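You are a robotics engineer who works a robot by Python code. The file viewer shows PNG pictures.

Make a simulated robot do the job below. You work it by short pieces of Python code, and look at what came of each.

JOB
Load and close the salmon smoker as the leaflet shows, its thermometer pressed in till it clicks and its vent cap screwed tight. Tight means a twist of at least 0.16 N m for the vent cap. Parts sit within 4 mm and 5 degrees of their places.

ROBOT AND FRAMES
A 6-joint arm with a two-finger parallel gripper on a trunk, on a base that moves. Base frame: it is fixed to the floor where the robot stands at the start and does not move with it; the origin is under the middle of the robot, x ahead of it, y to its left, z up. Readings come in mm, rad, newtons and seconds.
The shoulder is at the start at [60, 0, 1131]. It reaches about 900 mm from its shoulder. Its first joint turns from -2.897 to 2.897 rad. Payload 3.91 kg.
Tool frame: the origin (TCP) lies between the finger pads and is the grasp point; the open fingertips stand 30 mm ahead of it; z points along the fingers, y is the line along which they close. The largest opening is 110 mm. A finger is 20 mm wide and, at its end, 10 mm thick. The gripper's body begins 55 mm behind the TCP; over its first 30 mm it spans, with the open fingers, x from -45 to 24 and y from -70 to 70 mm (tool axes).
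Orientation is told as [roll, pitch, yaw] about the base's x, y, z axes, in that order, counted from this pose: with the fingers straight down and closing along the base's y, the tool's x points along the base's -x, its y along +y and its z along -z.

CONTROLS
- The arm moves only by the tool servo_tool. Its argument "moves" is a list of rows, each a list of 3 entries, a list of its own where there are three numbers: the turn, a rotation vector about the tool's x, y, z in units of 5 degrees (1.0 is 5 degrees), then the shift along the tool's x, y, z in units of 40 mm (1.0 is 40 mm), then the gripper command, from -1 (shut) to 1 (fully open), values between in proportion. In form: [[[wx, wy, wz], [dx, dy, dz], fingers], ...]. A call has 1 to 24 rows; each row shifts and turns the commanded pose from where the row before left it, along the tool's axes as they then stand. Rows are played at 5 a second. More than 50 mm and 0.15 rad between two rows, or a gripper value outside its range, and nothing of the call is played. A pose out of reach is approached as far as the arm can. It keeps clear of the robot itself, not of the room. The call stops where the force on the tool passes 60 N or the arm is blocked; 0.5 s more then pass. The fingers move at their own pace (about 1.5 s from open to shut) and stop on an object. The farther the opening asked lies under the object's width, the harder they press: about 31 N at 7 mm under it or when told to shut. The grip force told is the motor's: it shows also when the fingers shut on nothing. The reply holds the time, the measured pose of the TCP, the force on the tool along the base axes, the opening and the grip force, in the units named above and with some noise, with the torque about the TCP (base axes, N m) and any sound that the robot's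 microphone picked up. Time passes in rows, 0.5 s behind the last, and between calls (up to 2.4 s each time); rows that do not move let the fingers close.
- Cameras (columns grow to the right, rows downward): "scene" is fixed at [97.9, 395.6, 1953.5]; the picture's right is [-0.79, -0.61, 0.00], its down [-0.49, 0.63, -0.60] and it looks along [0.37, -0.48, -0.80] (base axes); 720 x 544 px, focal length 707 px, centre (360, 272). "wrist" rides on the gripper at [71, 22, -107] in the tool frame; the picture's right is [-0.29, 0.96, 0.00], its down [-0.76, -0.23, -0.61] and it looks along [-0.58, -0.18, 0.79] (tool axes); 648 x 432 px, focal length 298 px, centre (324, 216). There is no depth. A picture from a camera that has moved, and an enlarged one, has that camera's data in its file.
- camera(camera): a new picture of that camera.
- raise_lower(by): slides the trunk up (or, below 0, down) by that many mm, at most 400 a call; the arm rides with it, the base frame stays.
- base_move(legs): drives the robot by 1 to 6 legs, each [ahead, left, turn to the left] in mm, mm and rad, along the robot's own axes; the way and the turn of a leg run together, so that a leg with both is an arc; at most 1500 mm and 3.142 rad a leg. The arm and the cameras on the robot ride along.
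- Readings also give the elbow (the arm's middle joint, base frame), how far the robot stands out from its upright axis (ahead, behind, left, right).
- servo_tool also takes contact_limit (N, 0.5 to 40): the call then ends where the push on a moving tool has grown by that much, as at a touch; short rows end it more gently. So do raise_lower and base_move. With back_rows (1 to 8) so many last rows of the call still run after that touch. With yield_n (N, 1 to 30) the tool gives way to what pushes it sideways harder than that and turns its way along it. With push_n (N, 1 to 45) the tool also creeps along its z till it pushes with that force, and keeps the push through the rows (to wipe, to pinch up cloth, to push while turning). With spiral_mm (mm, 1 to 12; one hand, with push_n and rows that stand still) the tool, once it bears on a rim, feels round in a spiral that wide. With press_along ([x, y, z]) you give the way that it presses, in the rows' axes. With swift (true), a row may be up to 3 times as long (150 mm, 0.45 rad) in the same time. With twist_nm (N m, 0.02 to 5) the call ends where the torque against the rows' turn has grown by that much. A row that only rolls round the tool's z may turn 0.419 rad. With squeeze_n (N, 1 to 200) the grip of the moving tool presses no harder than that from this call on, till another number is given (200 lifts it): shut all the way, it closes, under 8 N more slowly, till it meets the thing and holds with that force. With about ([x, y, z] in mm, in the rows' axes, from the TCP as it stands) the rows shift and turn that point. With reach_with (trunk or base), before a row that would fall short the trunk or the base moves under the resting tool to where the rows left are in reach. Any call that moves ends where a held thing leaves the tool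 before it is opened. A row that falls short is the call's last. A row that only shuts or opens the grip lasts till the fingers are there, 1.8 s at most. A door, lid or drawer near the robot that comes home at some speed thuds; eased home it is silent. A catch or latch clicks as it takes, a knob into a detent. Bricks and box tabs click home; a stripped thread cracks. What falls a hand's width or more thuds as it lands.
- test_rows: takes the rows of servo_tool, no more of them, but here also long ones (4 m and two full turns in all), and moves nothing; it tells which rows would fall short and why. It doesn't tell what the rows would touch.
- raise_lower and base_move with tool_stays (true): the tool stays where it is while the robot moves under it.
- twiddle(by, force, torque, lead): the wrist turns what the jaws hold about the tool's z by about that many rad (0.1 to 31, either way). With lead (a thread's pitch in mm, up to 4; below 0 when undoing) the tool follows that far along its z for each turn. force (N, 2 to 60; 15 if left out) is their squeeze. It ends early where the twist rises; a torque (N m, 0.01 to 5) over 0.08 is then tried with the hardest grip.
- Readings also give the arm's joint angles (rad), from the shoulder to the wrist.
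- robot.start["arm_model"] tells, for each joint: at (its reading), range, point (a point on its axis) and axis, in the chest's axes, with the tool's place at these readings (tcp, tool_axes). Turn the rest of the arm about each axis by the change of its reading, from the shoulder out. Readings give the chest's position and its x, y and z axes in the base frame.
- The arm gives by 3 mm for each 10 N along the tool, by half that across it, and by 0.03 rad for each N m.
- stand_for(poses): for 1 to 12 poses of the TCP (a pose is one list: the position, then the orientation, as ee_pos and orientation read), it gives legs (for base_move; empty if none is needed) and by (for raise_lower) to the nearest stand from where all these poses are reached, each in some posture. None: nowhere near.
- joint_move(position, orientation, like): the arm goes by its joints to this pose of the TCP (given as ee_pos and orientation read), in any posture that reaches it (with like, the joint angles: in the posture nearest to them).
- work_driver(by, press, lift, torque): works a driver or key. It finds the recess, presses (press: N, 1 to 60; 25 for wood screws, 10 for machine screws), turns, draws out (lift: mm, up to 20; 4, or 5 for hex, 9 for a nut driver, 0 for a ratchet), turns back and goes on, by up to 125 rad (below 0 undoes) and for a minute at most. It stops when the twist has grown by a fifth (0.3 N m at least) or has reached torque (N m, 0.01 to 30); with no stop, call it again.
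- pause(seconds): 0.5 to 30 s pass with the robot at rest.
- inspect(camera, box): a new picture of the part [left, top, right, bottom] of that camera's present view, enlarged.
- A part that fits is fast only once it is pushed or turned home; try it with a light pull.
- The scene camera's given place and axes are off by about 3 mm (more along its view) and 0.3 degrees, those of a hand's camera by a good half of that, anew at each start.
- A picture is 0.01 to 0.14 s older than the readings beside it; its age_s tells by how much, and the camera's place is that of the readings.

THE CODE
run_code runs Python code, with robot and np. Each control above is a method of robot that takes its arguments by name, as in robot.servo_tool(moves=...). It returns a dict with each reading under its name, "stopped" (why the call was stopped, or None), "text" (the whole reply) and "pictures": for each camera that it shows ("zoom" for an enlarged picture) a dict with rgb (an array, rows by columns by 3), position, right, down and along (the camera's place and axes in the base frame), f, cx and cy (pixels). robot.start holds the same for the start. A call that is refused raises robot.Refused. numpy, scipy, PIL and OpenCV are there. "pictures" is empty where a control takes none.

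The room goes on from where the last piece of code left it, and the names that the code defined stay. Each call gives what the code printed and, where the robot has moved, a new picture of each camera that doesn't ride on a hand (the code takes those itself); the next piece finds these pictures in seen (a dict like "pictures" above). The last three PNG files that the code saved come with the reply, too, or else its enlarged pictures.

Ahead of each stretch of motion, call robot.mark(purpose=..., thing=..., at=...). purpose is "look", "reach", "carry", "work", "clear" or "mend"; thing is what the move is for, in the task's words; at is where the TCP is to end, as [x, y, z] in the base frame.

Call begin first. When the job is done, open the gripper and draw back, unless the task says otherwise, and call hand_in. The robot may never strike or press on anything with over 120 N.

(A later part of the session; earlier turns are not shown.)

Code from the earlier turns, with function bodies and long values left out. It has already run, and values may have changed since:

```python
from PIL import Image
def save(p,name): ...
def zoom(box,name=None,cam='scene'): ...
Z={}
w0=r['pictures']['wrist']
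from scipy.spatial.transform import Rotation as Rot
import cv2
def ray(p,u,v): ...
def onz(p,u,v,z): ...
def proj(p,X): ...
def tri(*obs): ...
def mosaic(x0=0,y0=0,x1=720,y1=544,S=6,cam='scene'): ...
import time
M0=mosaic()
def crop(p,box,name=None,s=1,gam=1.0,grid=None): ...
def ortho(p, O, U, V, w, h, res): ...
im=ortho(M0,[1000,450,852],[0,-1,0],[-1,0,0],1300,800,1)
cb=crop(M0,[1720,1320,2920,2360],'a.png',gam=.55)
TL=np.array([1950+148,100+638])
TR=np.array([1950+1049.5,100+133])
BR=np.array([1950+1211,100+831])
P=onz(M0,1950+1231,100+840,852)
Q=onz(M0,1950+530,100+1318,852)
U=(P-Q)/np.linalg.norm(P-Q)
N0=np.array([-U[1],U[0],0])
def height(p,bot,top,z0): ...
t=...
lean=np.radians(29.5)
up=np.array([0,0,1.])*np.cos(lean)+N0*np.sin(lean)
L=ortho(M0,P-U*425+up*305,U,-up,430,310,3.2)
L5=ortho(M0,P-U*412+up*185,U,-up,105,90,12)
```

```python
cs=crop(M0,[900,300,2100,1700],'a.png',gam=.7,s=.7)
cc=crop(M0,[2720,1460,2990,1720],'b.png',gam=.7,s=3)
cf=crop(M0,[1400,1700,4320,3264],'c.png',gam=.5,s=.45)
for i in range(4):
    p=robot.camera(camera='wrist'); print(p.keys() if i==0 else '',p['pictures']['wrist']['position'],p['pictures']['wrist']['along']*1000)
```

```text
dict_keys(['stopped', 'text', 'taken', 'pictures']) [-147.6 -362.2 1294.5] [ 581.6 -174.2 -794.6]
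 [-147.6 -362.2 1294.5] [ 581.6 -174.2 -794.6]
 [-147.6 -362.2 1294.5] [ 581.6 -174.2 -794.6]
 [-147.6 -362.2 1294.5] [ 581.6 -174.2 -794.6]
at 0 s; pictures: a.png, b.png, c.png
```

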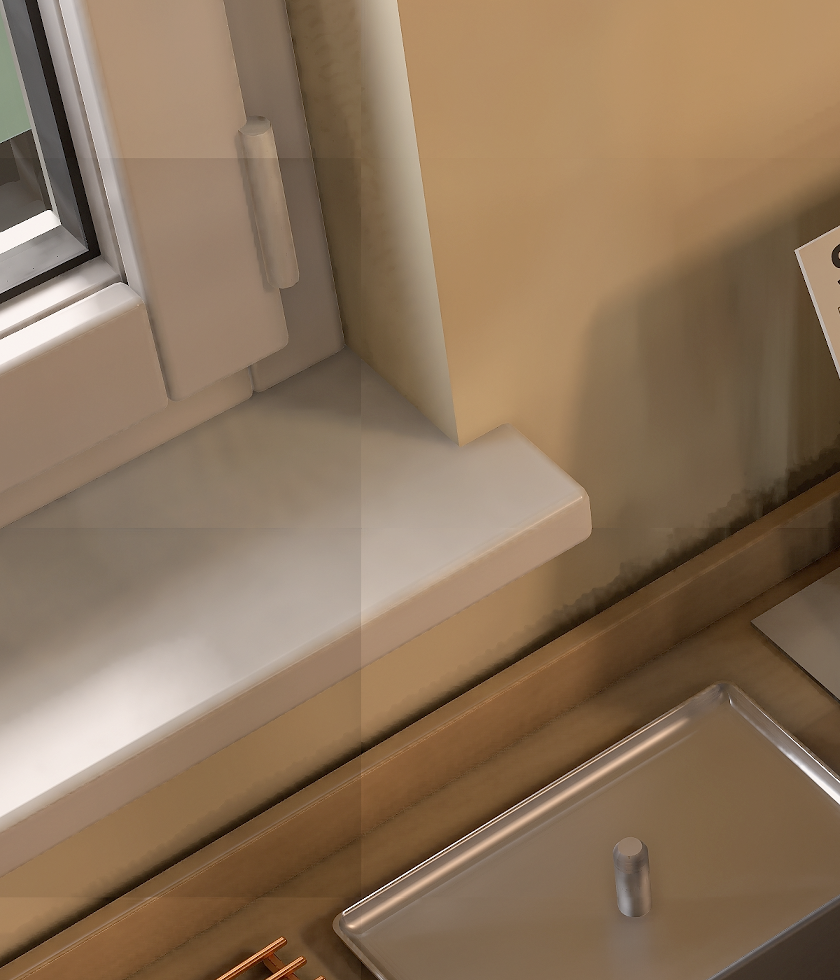

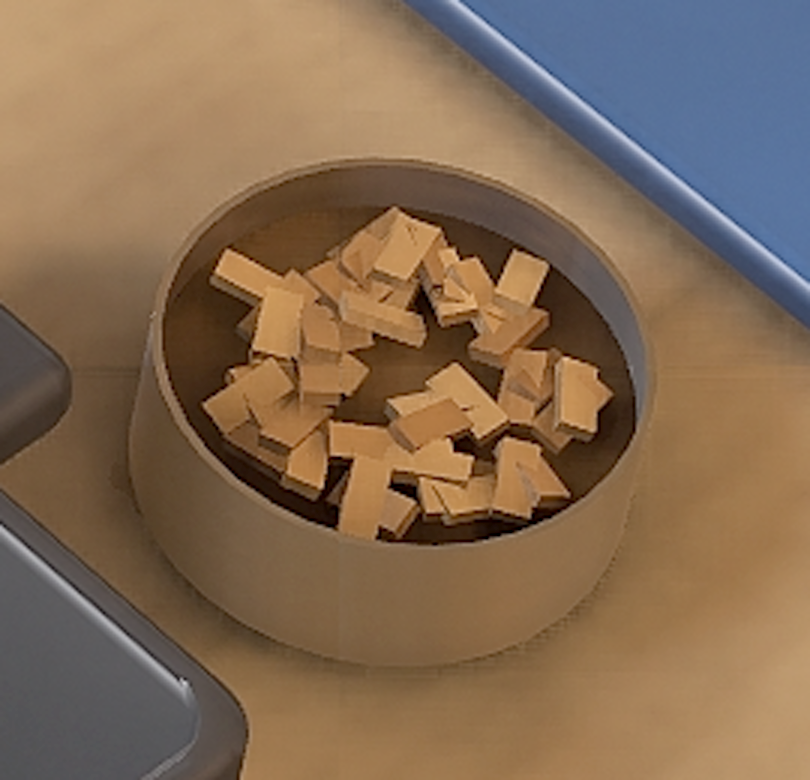

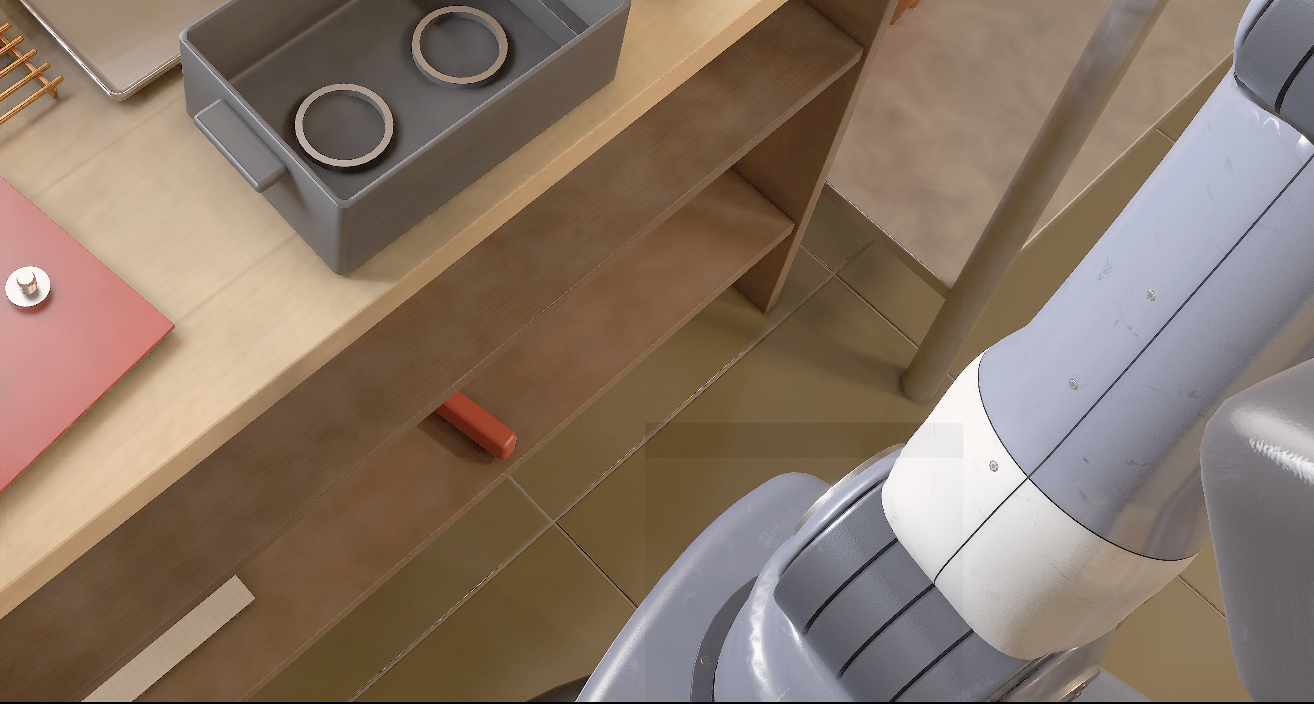

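```python
th=np.radians(-11.65);Vc=np.array([np.cos(th),np.sin(th),0]);Uc=np.array([np.sin(th),-np.cos(th),0])
uv=lambda X:np.array([X@Uc,X@Vc,X[2]])
print('side panel foot',uv(onz(cf,768,313,0)),'table leg',uv(onz(cf,920,385,0)))
print('edge',uv(onz(cf,0,590,852)))
bs=uv(onz(cs,360,828,852));print('backsplash foot',bs)
def onv(p,u,v,vv):
    o,d=ray(p,u,v);return o+d*(vv-o@Vc)/(d@Vc)
for wv in [870,885,900,920]:
    s=onv(cs,508,424,wv);print(wv,uv(s),uv(onz(cs,588,492,s[2])),uv(onv(cs,360,755,wv)))
from scipy.optimize import least_squares
from scipy.ndimage import map_coordinates,gaussian_filter
def circ_pts(p,pts,z):
    X=np.array([onz(p,u,v,z) for u,v in pts])[:,:2]
    s=least_squares(lambda c:np.linalg.norm(X-c[:2],axis=1)-c[2],[*X.mean(0),20]);return s.x,np.abs(s.fun).max()
print('cup bottom',circ_pts(cc,[(131,480),(165,560),(250,632),(400,667),(520,638),(600,570)],852))
for h in [20,22,24,26]:
    print(h,circ_pts(cc,[(153,320),(200,220),(380,157),(560,210),(656,370),(600,495),(440,551),(250,495)],852+h))
for h in [10,12,14]:
  print('ringR',h,circ_pts(cb,[(595,478),(700,393),(808,480),(705,567)],852+h),circ_pts(cb,[(612,478),(700,406),(791,480),(705,552)],852+h))
  print('ringL',h,circ_pts(cb,[(335,657),(443,565),(554,657),(447,751)],852+h))
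print([onz(cb,*q,942) for q in [(441,842),(1082,382),(79,458),(708,55)]],np.mean([onz(cb,*q,942) for q in [(441,842),(1082,382),(79,458),(708,55)]],0))
```

```text
side panel foot [602.52 456.67   0.  ] table leg [664.   288.93   0.  ]
edge [-310.51  434.85  852.  ]
backsplash foot [-14.85 859.08 852.  ]
870 [ 103.01  870.   1033.37] [ 104.25  812.53 1033.37] [ -1.63 870.   885.85]
885 [ 111.97  885.   1017.21] [ 113.23  826.52 1017.21] [  5.49 885.   867.1 ]
900 [ 120.93  900.   1001.05] [ 122.22  840.51 1001.05] [ 12.62 900.   848.35]
920 [132.88 920.   979.5 ] [134.2  859.16 979.5 ] [ 22.11 920.   823.34]
cup bottom (array([ 436.21, -404.6 ,   26.69]), np.float64(0.2120190996833351))
20 (array([ 436.1 , -405.79,   26.98]), np.float64(0.22914565162858835))
22 (array([ 435.48, -404.31,   26.93]), np.float64(0.2287218963510398))
24 (array([ 434.85, -402.83,   26.88]), np.float64(0.2282981411520275))
26 (array([ 434.22, -401.35,   26.83]), np.float64(0.22787438589087472))
ringR 10 (array([ 499.4 , -255.09,   33.28]), np.float64(0.08226349366881891)) (array([ 499.54, -255.27,   27.95]), np.float64(0.08790113142262967))
ringL 10 (array([ 522.65, -153.65,   33.35]), np.float64(0.05586392239435156))
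ringR 12 (array([ 498.67, -253.89,   33.22]), np.float64(0.08211275903505566)) (array([ 498.8 , -254.08,   27.9 ]), np.float64(0.08774006659365341))
ringL 12 (array([ 521.87, -152.64,   33.28]), np.float64(0.0557615605953643))
ringR 14 (array([ 497.93, -252.7 ,   33.16]), np.float64(0.08196202414927001)) (array([ 498.07, -252.89,   27.85]), np.float64(0.08757900167831778))
ringL 14 (array([ 521.09, -151.64,   33.22]), np.float64(0.05565919879649783))
[array([455.59, -65.51, 942.  ]), array([ 401.5 , -304.59,  942.  ]), array([ 617.56, -102.08,  942.  ]), array([ 562.79, -340.06,  942.  ])] [ 509.36 -203.06  942.  ]
at 0 s; pictures: none, as the robot has not moved
```

```python
R0=np.diag([-1.,1,-1])
def Rof(o): return Rot.from_euler('xyz',o).as_matrix()@R0
def Ryaw(deg): return Rof([0,0,np.radians(deg)])
S={'r':robot.start,'g':110.}; LOG=[]
def upd(r,show=True):
    S['r']=r;LOG.append({k:v for k,v in r.items() if k!='pictures'})
    if show:
        extra=[l for l in r['text'].split('\n') if not l.startswith(('time','ee_pos','orientation','force:','torque','grip_','joint','elbow','trunk','robot x','stands','chest'))]
        print('t',r['time'],'p',r['ee_pos'],'o',np.degrees(r['orientation']),'F',r['force'],'T',r['torque'],'w',r['grip_width'],r['grip_force'],'stop',r['stopped'],extra)
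    return r
def pose(): return np.array(S['r']['ee_pos'],float),Rof(S['r']['orientation'])
gcmd=lambda w:float(np.clip(w/55-1,-1,1))
def rows_from(p,R,seq):
    rows=[]
    for q,Q,w in seq:
        rows.append([(Rot.from_matrix(R.T@Q).as_rotvec()/np.radians(5)).tolist(),(R.T@(q-p)/40).tolist(),gcmd(w)]);p,R=q,Q
    return rows
def plan(pts,R1=None,w=None,step=45,rad=40,rot=(0,1),gr=(0,1),start=None):
    p0,Ra=start or pose(); R1=Ra if R1 is None else R1; w0=S['g']; w=w0 if w is None else w
    P_=[p0]+[np.array(q,float) for q in pts]; D=[P_[0]]
    for i in range(1,len(P_)-1):
        a,b,c=P_[i-1:i+2];la,lc=np.linalg.norm(b-a),np.linalg.norm(c-b)
        ra=min(rad,la*(.5 if i>1 else .9));rc=min(rad,lc*(.5 if i<len(P_)-2 else .9))
        s,e=b+(a-b)/la*ra,b+(c-b)/lc*rc
        D+=[(1-t)**2*s+2*t*(1-t)*b+t*t*e for t in np.linspace(0,1,12)]
    D=np.array(D+[P_[-1]]);s=np.r_[0,np.cumsum(np.linalg.norm(np.diff(D,axis=0),axis=1))];Lp=max(s[-1],1e-6)
    rv=Rot.from_matrix(Ra.T@R1).as_rotvec()
    for n in range(1,200):
        v=np.minimum(1,np.minimum(np.arange(1,n+1),np.arange(n,0,-1))/2.6);f=np.cumsum(v)/v.sum()
        fr=np.clip((f-rot[0])/(rot[1]-rot[0]),0,1)
        if v.max()/v.sum()*Lp<=step and np.diff(np.r_[0,fr]).max()*np.linalg.norm(rv)<=.14:break
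    fg=np.clip((f-gr[0])/(gr[1]-gr[0]),0,1)
    seq=[(np.array([np.interp(a*Lp,s,D[:,k]) for k in range(3)]),Ra@Rot.from_rotvec(rv*b).as_matrix(),w0+(w-w0)*c) for a,b,c in zip(f,fr,fg)]
    return rows_from(p0,Ra,seq),w
def play(rows,**kw):
    for i in range(0,len(rows),24):
        r=upd(robot.servo_tool(moves=rows[i:i+24],**kw))
        if r['stopped']:break
    return r
def go(pts,R1=None,w=None,step=45,rad=40,rot=(0,1),gr=(0,1),start=None,**kw):
    rows,w=plan(pts,R1,w,step,rad,rot,gr,start);S['g']=w
    S['aim']=(np.array(pts[-1],float),R1 if R1 is not None else (start or pose())[1])
    return play(rows,**kw)
W={}
def wrist(key,name='w.png',S_=3):
    p=mosaic(0,0,648,432,S_,'wrist') if S_>1 else robot.camera(camera='wrist')['pictures']['wrist']
    p['ee']=pose();W[key]=p
    if name:
        Image.fromarray((255*(p['rgb'][:int(p['rgb'].shape[0]*.8)]/255.)**.7).astype(np.uint8)).save(name)
    print('cam in tool',p['ee'][1].T@(p['position']-p['ee'][0]),p['ee'][1].T@p['along']*1000,p['ee'][1].T@p['right']*1000)
    return p
robot.mark(purpose='reach',thing='wood chip cup',at=[436,-404,893])
r=upd(robot.base_move(legs=[[107,100,0]]));print(r['text'])
YB=-12.9
rows,_=plan([[400,-400,1090],[436,-404.5,1040]],Ryaw(YB),72,rad=60);print(len(rows),robot.test_rows(moves=rows)['text'])
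```

```text
t 1.6 p [32.6, -285.2, 1186.5] o [0.11 0.   0.11] F [0.4, 0.5, 0.3] T [0.03, 0.02, -0.02] w 109.9 0.1 stop None []
time: 1.6
ee_pos: [32.6, -285.2, 1186.5]
orientation: [0.002, 0.0, 0.002]
force: [0.4, 0.5, 0.3]
torque: [0.03, 0.02, -0.02]
grip_width: 109.9
grip_force: 0.1
joint angles: [1.913, 0.311, 0.0, 1.456, 0.0, 1.375, -1.913]
elbow: [138.5, 22.4, 1488.2]
trunk travel left (down, up): [-571.0, 19.0]
robot x, y, heading: [112.3, 96.7, 0.002]
stands out: [296.0, 296.0, 296.0, 453.0]
chest position: [107.3, 99.5, 1129.6]
chest axes: [[1.0, 0.0016, 0.0005], [-0.0016, 1.0, 0.0003], [-0.0005, -0.0003, 1.0]]
12 every row is in reach
at 2 s; pictures: scene
```

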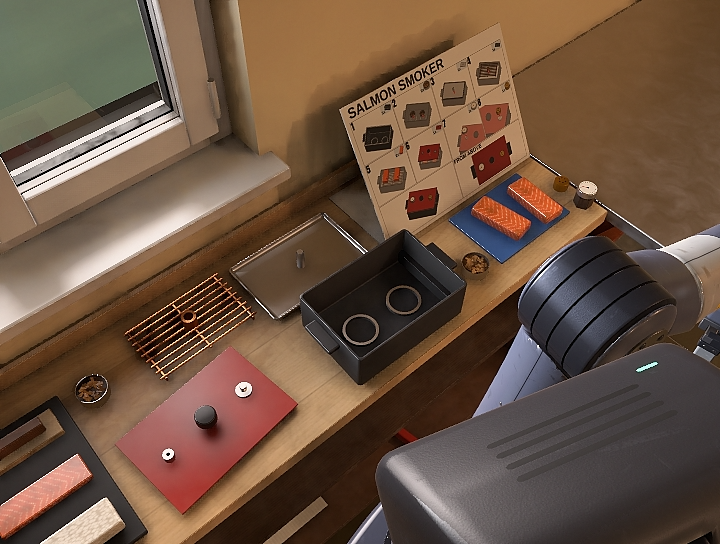

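```python
go([[370,-385,1110],[425,-402,1035]],Ryaw(YB),72,rad=60)
p=wrist('c1a')
```

```text
t 4.5 p [428.0, -402.0, 1034.8] o [  0.11   0.17 -12.83] F [-0.1, 1.1, 1.2] T [-0.01, 0.03, 0.01] w 73.6 0.1 stop None []
cam in tool [  72.25   23.31 -105.54] [-581.45 -176.22  794.21] [-289.28  957.28    0.65]
at 4 s; pictures: scene, w.png
```

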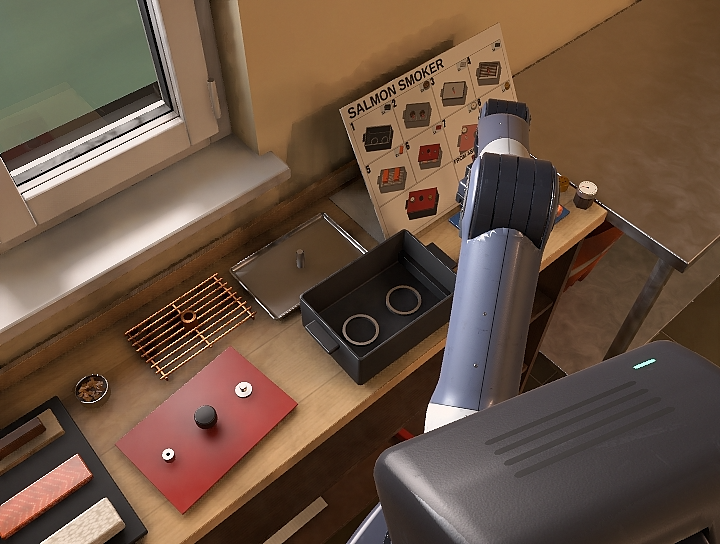

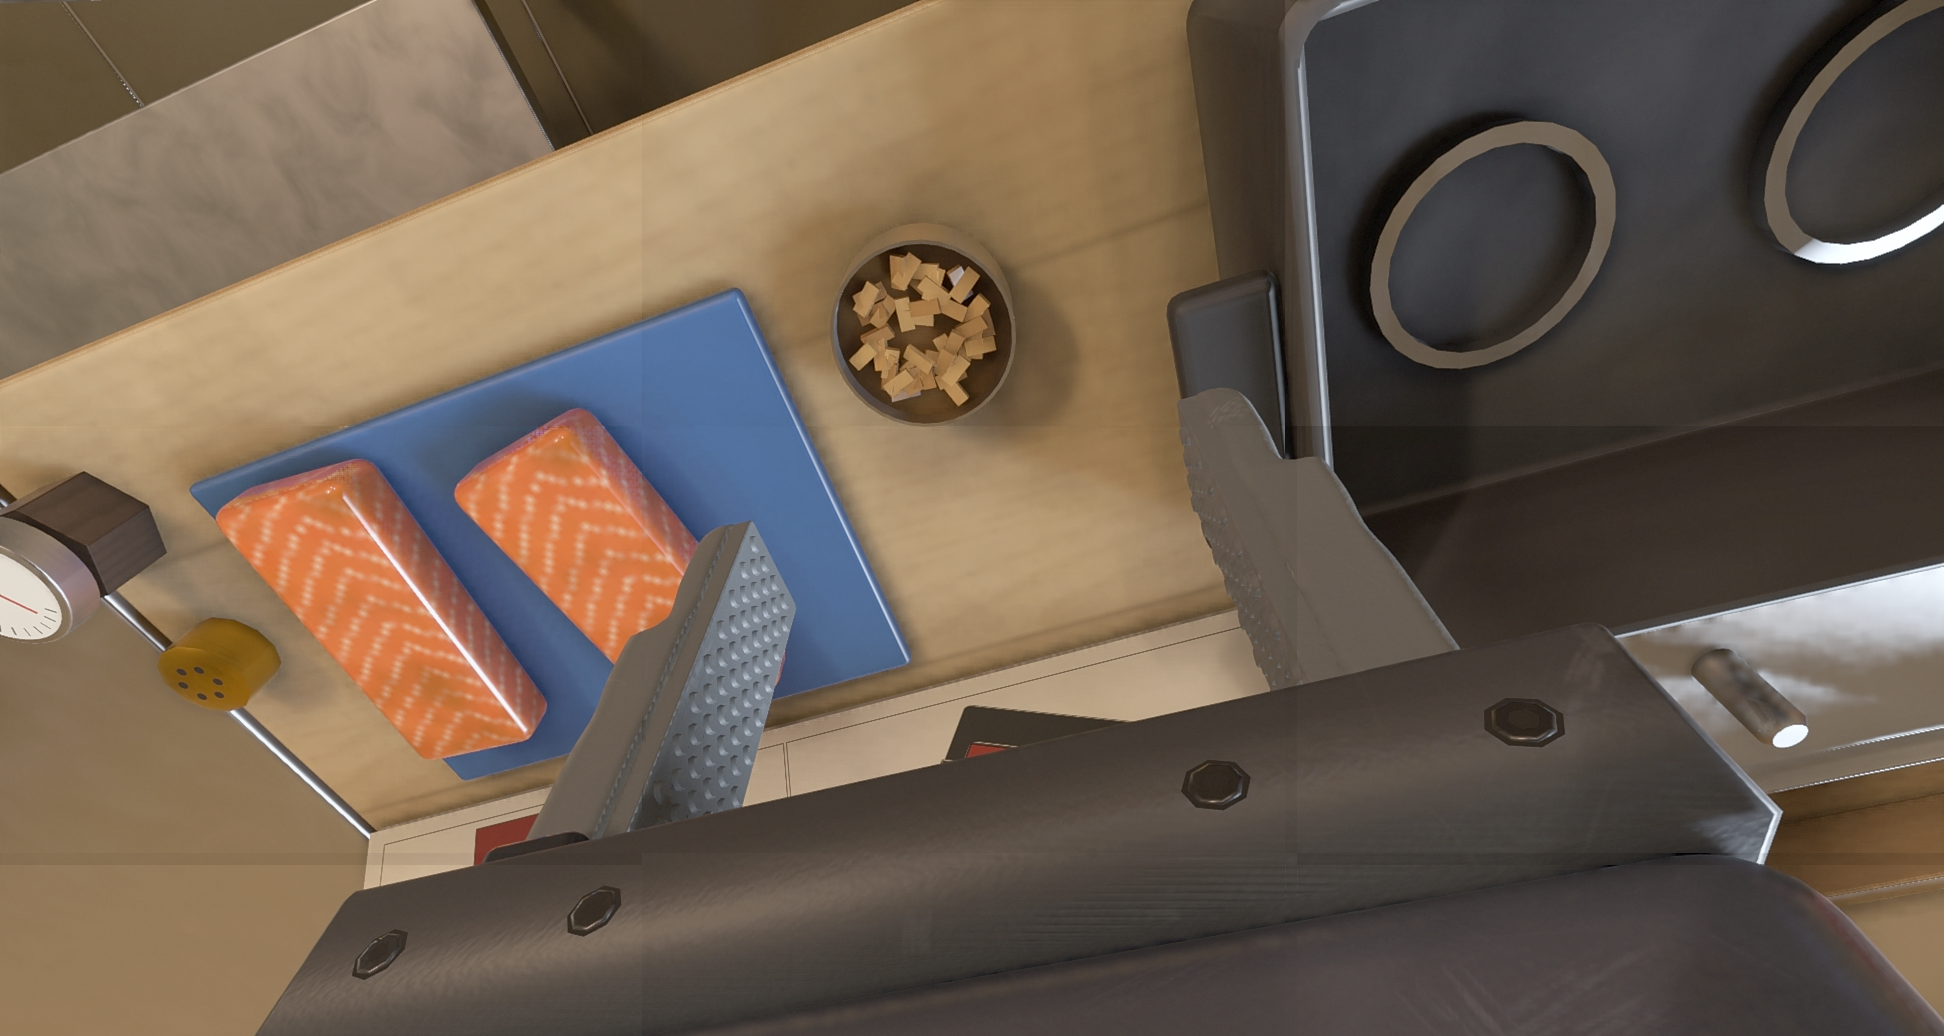

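```python
def edge_find(p,X,T,k,sig=1.0,pol=0,thr=1.0,chan=None):
    # X 3D pts, T 3D outward directions; returns found px, mask
    key='_g%s_%s'%(sig,chan)
    if key not in p or p[key].shape[:2]!=p['rgb'].shape[:2]:
        im=255*(np.asarray(p['rgb'],np.float32)/255)**.7
        if chan is not None: im=(im@np.array(chan,np.float32))[...,None]
        p[key]=cv2.GaussianBlur(im,(0,0),sig).reshape(im.shape)
    G=p[key];a=proj(p,X);n=T(a) if callable(T) else T
    s=np.arange(-k,k+.01,.25);q=a[:,None]+s[None,:,None]*n[:,None]-.5
    v=np.stack([map_coordinates(G[...,c],[q[...,1],q[...,0]],order=1) for c in range(G.shape[2])],-1)
    g=gaussian_filter(np.gradient(v,axis=1)*4,(0,2,0))
    m=np.sqrt((g**2).mean(-1)) if pol==0 else pol*g.mean(-1)
    i=m.argmax(1);H,W_=G.shape[:2]
    ok=(m.max(1)>thr)&(i>1)&(i<len(s)-2)&(a[:,0]>k+2)&(a[:,0]<W_-k-2)&(a[:,1]>k+2)&(a[:,1]<H-k-2)
    return a+s[i][:,None]*n,ok
def circ(c,r,z,a): return np.stack([c[0]+r*np.cos(a),c[1]+r*np.sin(a),z+0*a],-1)
def circ_edges(p,c,r,z,k=6,pol=0,ang=(0,360),n=90,**kw):
    a=np.radians(np.linspace(*ang,n,endpoint=False));X=circ(c,r,z,a)
    t=proj(p,circ(c,r,z,a+.01))-proj(p,X);t/=np.linalg.norm(t,axis=1)[:,None];nn=np.stack([t[:,1],-t[:,0]],1)
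    nn*=np.sign(((proj(p,circ(c,r+1,z,a))-proj(p,X))*nn).sum(1))[:,None]
    e,ok=edge_find(p,X,nn,k,pol=pol,**kw);return e[ok]
def onzs(p,e,z):
    e=np.asarray(e,float);d=np.array(p['along'])+np.outer((e[:,0]-p['cx'])/p['f'],p['right'])+np.outer((e[:,1]-p['cy'])/p['f'],p['down'])
    o=np.array(p['position']);return o+d*((z-o[2])/d[:,2])[:,None]
def fitc(p,pts,z,k=(6,3),pol=0,ang=(0,360),**kw):
    c=circ_pts(p,pts,z)[0] if np.ndim(pts)==2 else np.array(pts,float)
    for kk in k:
        e=circ_edges(p,c[:2],c[2],z,kk,pol,ang,**kw);X=onzs(p,e,z)[:,:2]
        s=least_squares(lambda c:np.linalg.norm(X-c[:2],axis=1)-c[2],c,loss='cauchy',f_scale=.15);c=s.x
    inl=np.abs(s.fun)<.4
    return c,e[inl],(int(inl.sum()),round(float(s.fun[inl].std()),2))
p=W['c1a'];E={}
for nm,pp,pts,z,pol in [('ringR_o_w',p,[(1371,290),(1535,121),(1615,200),(1455,368)],864,-1),('ringR_o_s',cb,[(595,478),(700,393),(808,480),(705,567)],864,-1),
   ('ringL_o_w',p,[(1764,195),(1835,264),(1800,85),(1880,12),(1930,235)],864,-1),('ringL_o_s',cb,[(335,657),(443,565),(554,657),(447,751)],864,-1),
   ('cup_i_w',p,[(837,325),(920,243),(1011,335),(930,420)],874,1),('cup_i_s',cc,[(163,330),(380,166),(645,370),(440,543)],874,1)]:
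    c,e,q=fitc(pp,pts,z,pol=pol);E[nm]=(pp,e);print(nm,c,q)
print(tri((p,1790,735),(Z['tray'],361,216)))
print(tri((p,199,681),(Z['small'],218.5,161)))
print(tri((p,166,552),(Z['small'],304,327)),tri((p,149,505),(Z['small'],330,380)),tri((p,85,472),(Z['small'],409,400)))
```

```text
ringR_o_w [ 495.31 -265.17   33.66] (90, 0.07)
ringR_o_s [ 498.58 -254.17   33.  ] (87, 0.13)
ringL_o_w [ 518.29 -161.41   33.8 ] (47, 0.08)
ringL_o_s [ 521.77 -152.64   33.08] (90, 0.12)
cup_i_w [ 431.92 -419.29   26.33] (69, 0.05)
cup_i_s [ 435.41 -404.09   25.8 ] (87, 0.1)
(array([ 713.61, -208.74,  891.42]), [1.83, 1.83])
(array([ 394.81, -649.6 ,  931.04]), [1.94, 1.94])
(array([ 361.8 , -651.55,  895.68]), [5.55, 5.55]) (array([ 349.46, -647.16,  888.57]), [6.05, 6.05]) (array([ 332.31, -661.95,  880.4 ]), [6.52, 6.52])
at 4 s; pictures: none, as the robot has not moved
```

```python
def Rcam(p): return np.stack([p['right'],p['down'],p['along']],1)
MS=[(np.array(w0['position']),Rcam(w0),np.array(robot.start['ee_pos']),Rof(robot.start['orientation'])),(np.array(p['position']),Rcam(p),*p['ee'])]
def mount():
    Rm=Rot.from_matrix([Re.T@Rc for pc,Rc,pe,Re in MS]).mean().as_matrix()
    ts=np.array([(Rc@Rm.T).T@(pc-pe) for pc,Rc,pe,Re in MS]);return Rm,ts
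Rm,ts=mount();print(Rm*1000,ts)
tm=np.array([71.2,21.6,-107.])
def toolpose(p):
    R=Rot.from_matrix(Rcam(p)@Rm.T).as_matrix();return np.array(p['position'])-R@tm,R
pt,Rt=toolpose(p);print(pt,Rot.from_matrix(Rt@R0).as_euler('xyz',degrees=True))
for X in [(10,-36.8,30),(-10,-36.8,30),(10,36.8,30),(-10,36.8,30),(10,46.8,30)]: print(X,proj(p,pt+Rt@np.array(X)))
fa=zoom([215,160,323,232],None,'wrist');fb=zoom([370,115,478,187],None,'wrist')
def draw(p,curves,name,gam=.7,s=1,col=(0,255,0),box=None):
    q=crop(p,box or [0,0,p['rgb'].shape[1],p['rgb'].shape[0]],s=s,gam=gam);im=np.ascontiguousarray(q['rgb'])
    for C in curves:
        a=proj(q,np.array(C))-.5;cv2.polylines(im,[np.round(a*16).astype(np.int32)],False,col,1,cv2.LINE_AA,4)
    Image.fromarray(im).save(name);return crop(p,box or [0,0,p['rgb'].shape[1],p['rgb'].shape[0]],s=s)
def pads(pt,Rt,w): return [[pt+Rt@np.array(X) for X in [(10,s*w/2,-20),(10,s*w/2,30),(-10,s*w/2,30),(-10,s*w/2,-20)]] for s in(-1,1)]
draw(fa,pads(pt,Rt,73.6),'a.png',s=1.5);draw(fb,pads(pt,Rt,73.6),'b.png',s=1.5);
```

```text
[[-289.49 -759.65 -582.35]
 [ 957.18 -229.83 -176.02]
 [  -0.13 -608.37  793.65]] [[  70.4    22.25 -107.78]
 [  72.35   23.27 -105.47]]
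[ 427.24 -400.1  1033.27] [  0.09   0.24 -12.82]
(10, -36.8, 30) [751.02 512.4 ]
(-10, -36.8, 30) [797.64 603.63]
(10, 36.8, 30) [1175.62  393.21]
(-10, 36.8, 30) [1193.94  501.2 ]
(10, 46.8, 30) [1239.38  375.32]
at 4 s; pictures: a.png, b.png
```

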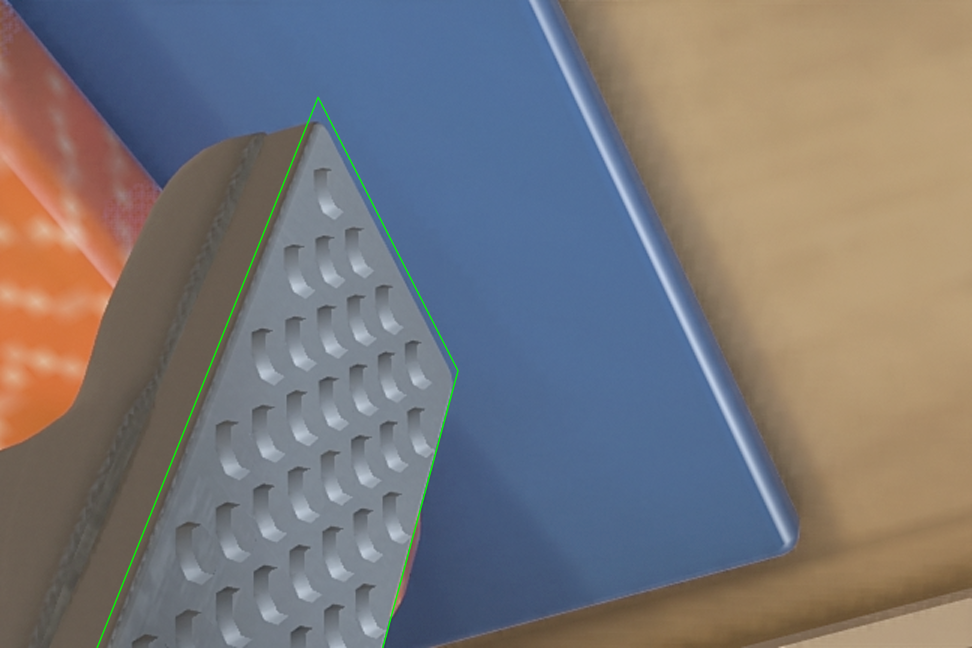

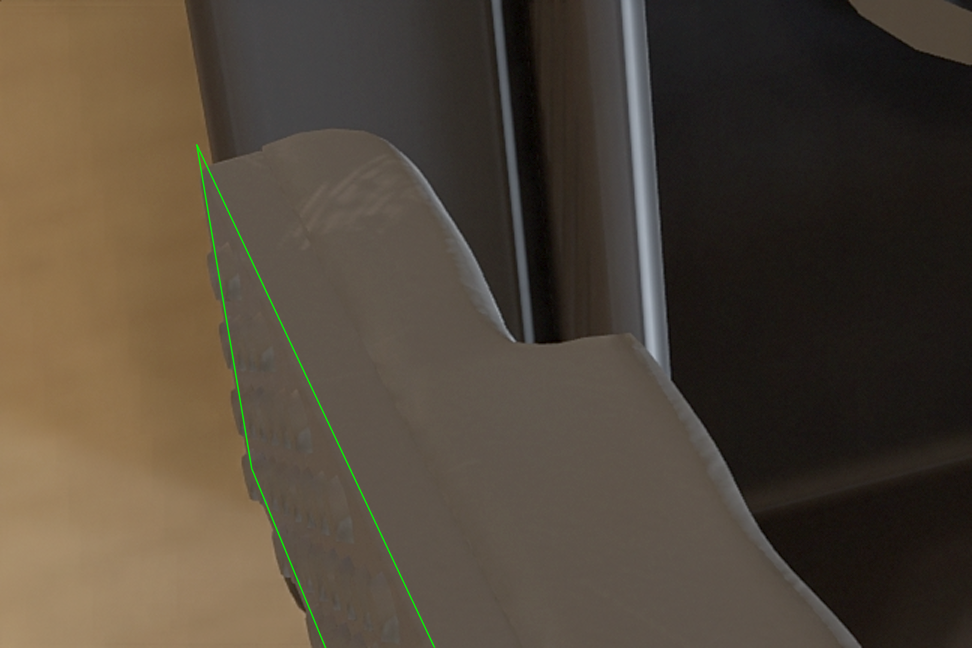

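```python
_upd0=upd
def upd(r,show=True):
    _upd0(r,show)
    p=robot.camera(camera='wrist')['pictures']['wrist'];S['cam']=p
    MS.append((np.array(p['position']),Rcam(p),np.array(r['ee_pos']),Rof(r['orientation'])))
    pt,Rt=toolpose(p)
    if show: print('   tool',pt,Rot.from_matrix(Rt@R0).as_euler('xyz',degrees=True))
    return r
S['cam']=W['c1a']
def pose(): return toolpose(S['cam'])
def wrist(key,name='w.png',S_=3,sc=2/3):
    p=mosaic(0,0,648,330,S_,'wrist');W[key]=p
    if name: crop(p,[0,0,648*S_,330*S_],name,s=sc,gam=.7)
    return p
go([[431,-417.5,990],[431,-417.5,945]],Ryaw(YB),72,step=30,rad=20)
p=wrist('c1b',sc=1)
```

```text
t 6.6 p [429.5, -418.2, 947.2] o [ -0.17  -0.06 -12.83] F [0.8, 0.0, -0.4] T [0.0, 0.0, -0.02] w 73.6 0.0 stop None []
   tool [ 428.97 -418.27  946.44] [ -0.05   0.07 -12.85]
at 7 s; pictures: scene, w.png
```

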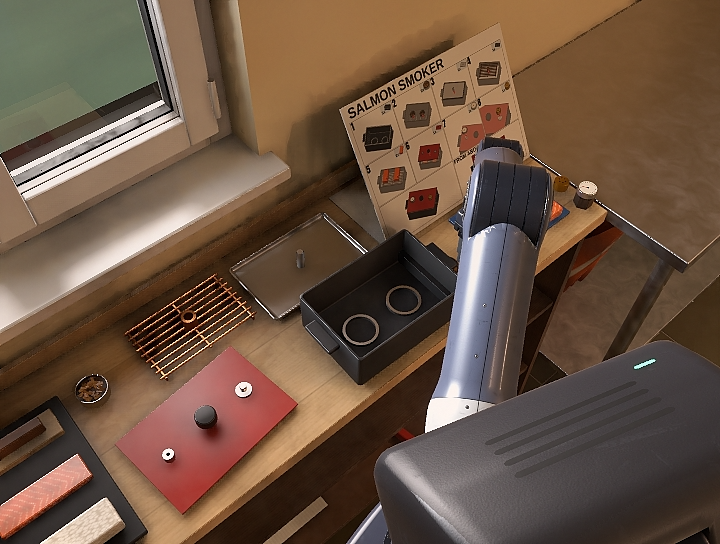

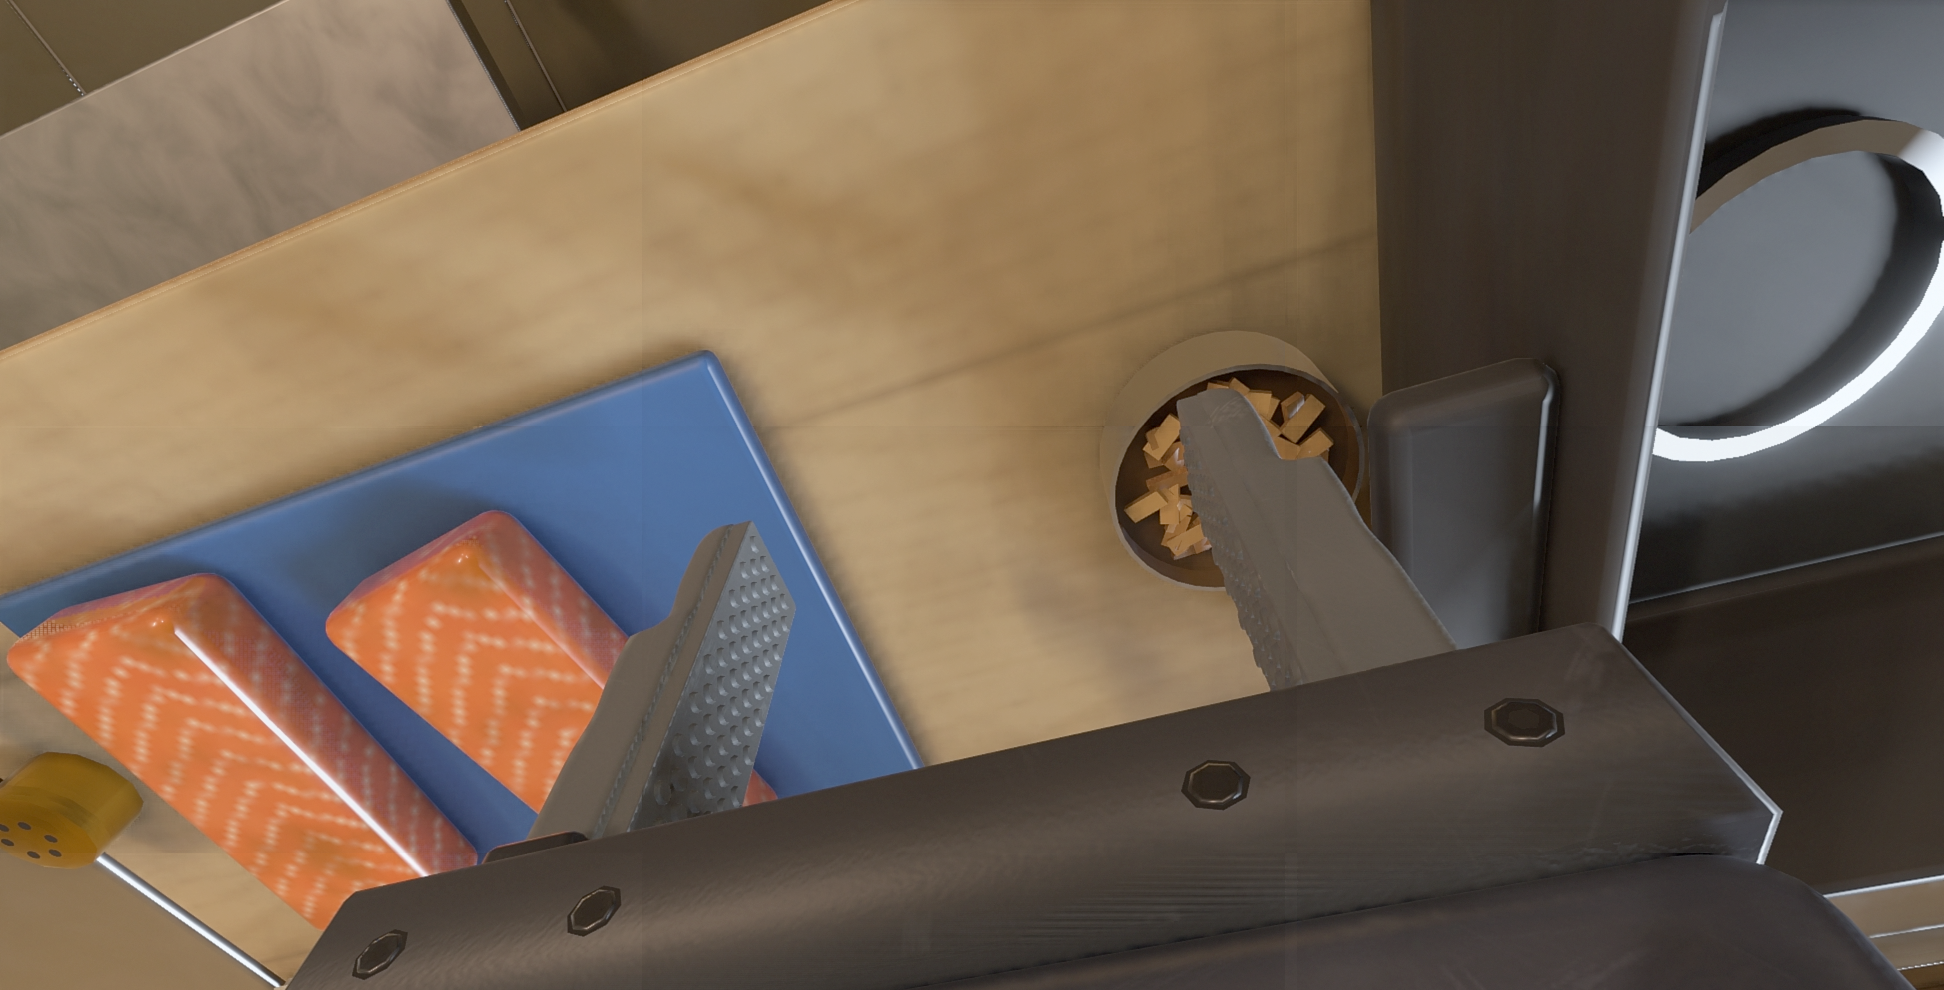

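```python
a,b=W['c1a'],W['c1b']
print('board',tri((a,738,289),(b,708,351)))
print('cap hole',tri((a,218,682),(b,53,839)),tri((a,219,694),(b,55,853)))
print('fillet',tri((a,336,489),(b,160,623)))
print('handle',tri((a,1270,275),(b,1548,363)))
for z in [864,870,876]:
    print(z,fitc(a,[(1371,290),(1535,121),(1615,200),(1455,368)],z,pol=-1)[0],circ_pts(b,[(1700,461),(1800,438),(1900,362),(1870,119),(1760,153),(1935,135)],z))
    print('  cup',fitc(a,[(837,325),(920,243),(1011,335),(930,420)],z+10,pol=1)[0],circ_pts(b,[(1115,495),(1150,420),(1260,369),(1340,405),(1360,470),(1150,568),(1200,585)],z+10))
print(LOG[-1]['text'])
zoom([400,215,520,305],'a.png');
```

```text
board (array([ 393.19, -459.59,  870.39]), [0.78, 0.78])
cap hole (array([ 408.42, -717.07,  879.21]), [0.24, 0.24]) (array([ 411.95, -720.53,  880.5 ]), [0.31, 0.31])
fillet (array([ 376.63, -596.09,  892.26]), [0.42, 0.42])
handle (array([ 445.47, -331.77,  925.66]), [0.04, 0.04])
864 [ 495.31 -265.17   33.66] (array([ 496.26, -265.21,   34.25]), np.float64(0.6578067883939696))
  cup [ 431.92 -419.29   26.33] (array([ 473.68, -376.28,   26.56]), np.float64(0.3432594650986154))
870 [ 492.44 -267.3    32.93] (array([ 492.09, -268.88,   33.16]), np.float64(0.6369791327167675))
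  cup [ 430.37 -418.04   25.74] (array([ 470.04, -376.44,   25.68]), np.float64(0.33178561087540714))
876 [ 489.57 -269.43   32.2 ] (array([ 487.92, -272.56,   32.08]), np.float64(0.6161514770054382))
  cup [ 428.82 -416.78   25.14] (array([ 466.39, -376.61,   24.79]), np.float64(0.3203117565854008))
time: 6.6
ee_pos: [429.5, -418.2, 947.2]
orientation: [-0.003, -0.001, -0.224]
force: [0.8, 0.0, -0.4]
torque: [0.0, 0.0, -0.02]
grip_width: 73.6
grip_force: 0.0
joint angles: [1.105, 1.04, 0.0, 1.033, -0.002, 1.066, -0.878]
elbow: [305.1, -168.7, 1342.0]
joints allow a turn about the tool's z of: [3.84, -2.094]
trunk travel left (down, up): [-571.0, 19.0]
robot x, y, heading: [112.3, 96.7, 0.002]
stands out: [373.0, 296.0, 296.0, 578.0]
chest position: [108.9, 97.4, 1130.1]
chest axes: [[1.0, 0.0016, -0.0004], [-0.0016, 1.0, 0.0009], [0.0004, -0.0009, 1.0]]
at 7 s; pictures: a.png
```

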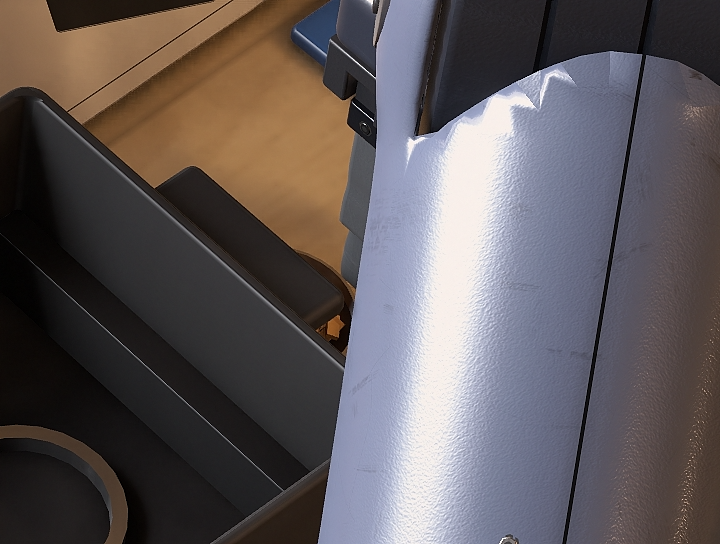

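```python
AM=robot.start['arm_model']
def fk(q):
    p=np.array(AM['tcp'],float);R=np.array(AM['tool_axes'],float).T
    for i in range(6,-1,-1):
        ax=np.array(AM['axis'][i],float)
        if np.linalg.norm(ax)<.5: continue
        Q=Rot.from_rotvec(ax/np.linalg.norm(ax)*(q[i]-AM['at'][i])).as_matrix();o=np.array(AM['point'][i])
        p=o+Q@(p-o);R=Q@R
    return p,R
for r,pp in [(robot.start,w0),(LOG[1],a),(LOG[2],b)]:
    f,R=fk(r['joint angles']);pt,Rt=toolpose(pp)
    print(pt-f,np.array(r['ee_pos'])-f,r['chest position'],Rot.from_matrix(Rt@R.T).as_rotvec(degrees=True))
# counter front edge in the two wrist views and the scene
def line_edges(p,A,B,k=6,pol=0,n=40,**kw):
    X=np.array(A)+np.linspace(0,1,n)[:,None]*(np.array(B)-np.array(A));q=proj(p,X);t=q[-1]-q[0];t/=np.linalg.norm(t)
    e,ok=edge_find(p,X,np.tile([t[1],-t[0]],(n,1)),k,pol=pol,**kw);return e[ok]
def fitl(p,p1,p2,z,k=6,pol=0,**kw):
    e=line_edges(p,onz(p,*p1,z),onz(p,*p2,z),k,pol,**kw);return e
ea=fitl(a,(20,371),(900,9),857);eb=fitl(b,(20,342),(820,6),857)
for z in [850,855,860,865]:
    print(z,np.median(onzs(a,ea,z)@Vc),np.median(onzs(b,eb,z)@Vc),np.polyfit(onzs(a,ea,z)@Uc,onzs(a,ea,z)@Vc,1)[0]*57.3,np.polyfit(onzs(b,eb,z)@Uc,onzs(b,eb,z)@Vc,1)[0]*57.3)
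for z in [864,867,870,873]:
    print(z,fitc(a,[(1371,290),(1535,121),(1615,200),(1455,368)],z,pol=-1)[::2],fitc(b,[(1700,461),(1800,438),(1900,362),(1870,119),(1760,153),(1935,135)],z,pol=-1)[::2],fitc(cb,[(595,478),(700,393),(808,480),(705,567)],z,pol=-1)[0],fitc(cb,[(612,478),(700,406),(791,480),(705,552)],z,pol=1)[0],fitc(a,[(1389,282),(1530,143),(1597,205),(1460,352)],z,pol=1)[0])
zc=857;O=np.array([600,-250,0.])
ims=[ortho(pp,[600,-250,zc],[0,-1,0],[-1,0,0],500,300,2.4) for pp in (a,b)]
Image.fromarray((255*(np.vstack(ims)/255.)**.7).astype(np.uint8)).save('a.png')
print(onz(b,1368,420,926),onz(b,1372,520,926),onz(a,1168,310,926))
```

```text
[  -1.54   -0.76 1131.33] [  -2.34   -1.41 1130.55] [-0.3, -1.1, 1131.5] [ 0.13  0.03 -0.01]
[ 108.3   100.67 1128.92] [ 109.06   98.77 1130.45] [109.0, 97.4, 1130.1] [0.13 0.04 0.04]
[ 108.62   99.16 1129.26] [ 109.16   99.23 1130.03] [108.9, 97.4, 1130.1] [0.15 0.02 0.1 ]
850 432.3076729736841 431.6780024384358 0.29519899569926655 0.25823774164180513
855 432.2494630868656 431.734759510019 0.2951989956992364 0.25823774164188645
860 432.19125320004713 431.7915165816022 0.29519899569924085 0.2582377416419054
865 432.13304331322865 431.84827365318534 0.29519899569921704 0.25823774164196134
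864 (array([ 495.31, -265.17,   33.66]), (90, 0.07)) (array([ 496.15, -265.08,   34.02]), (46, 0.1)) [ 498.58 -254.17   33.  ] [ 498.63 -254.12   28.06] [ 495.31 -265.15   28.5 ]
867 (array([ 493.87, -266.23,   33.29]), (90, 0.07)) (array([ 494.07, -266.92,   33.48]), (46, 0.09)) [ 497.48 -252.38   32.91] [ 497.53 -252.33   27.98] [ 493.87 -266.22   28.19]
870 (array([ 492.44, -267.3 ,   32.93]), (90, 0.07)) (array([ 491.98, -268.76,   32.95]), (46, 0.09)) [ 496.38 -250.59   32.81] [ 496.43 -250.55   27.9 ] [ 492.44 -267.28   27.88]
873 (array([ 491.  , -268.37,   32.56]), (90, 0.07)) (array([ 489.9 , -270.6 ,   32.41]), (46, 0.09)) [ 495.27 -248.8    32.72] [ 495.32 -248.76   27.83] [ 491.   -268.35   27.57]
[ 441.13 -356.73  926.  ] [ 458.52 -360.63  926.  ] [ 441.06 -355.04  926.  ]
at 7 s; pictures: a.png
```

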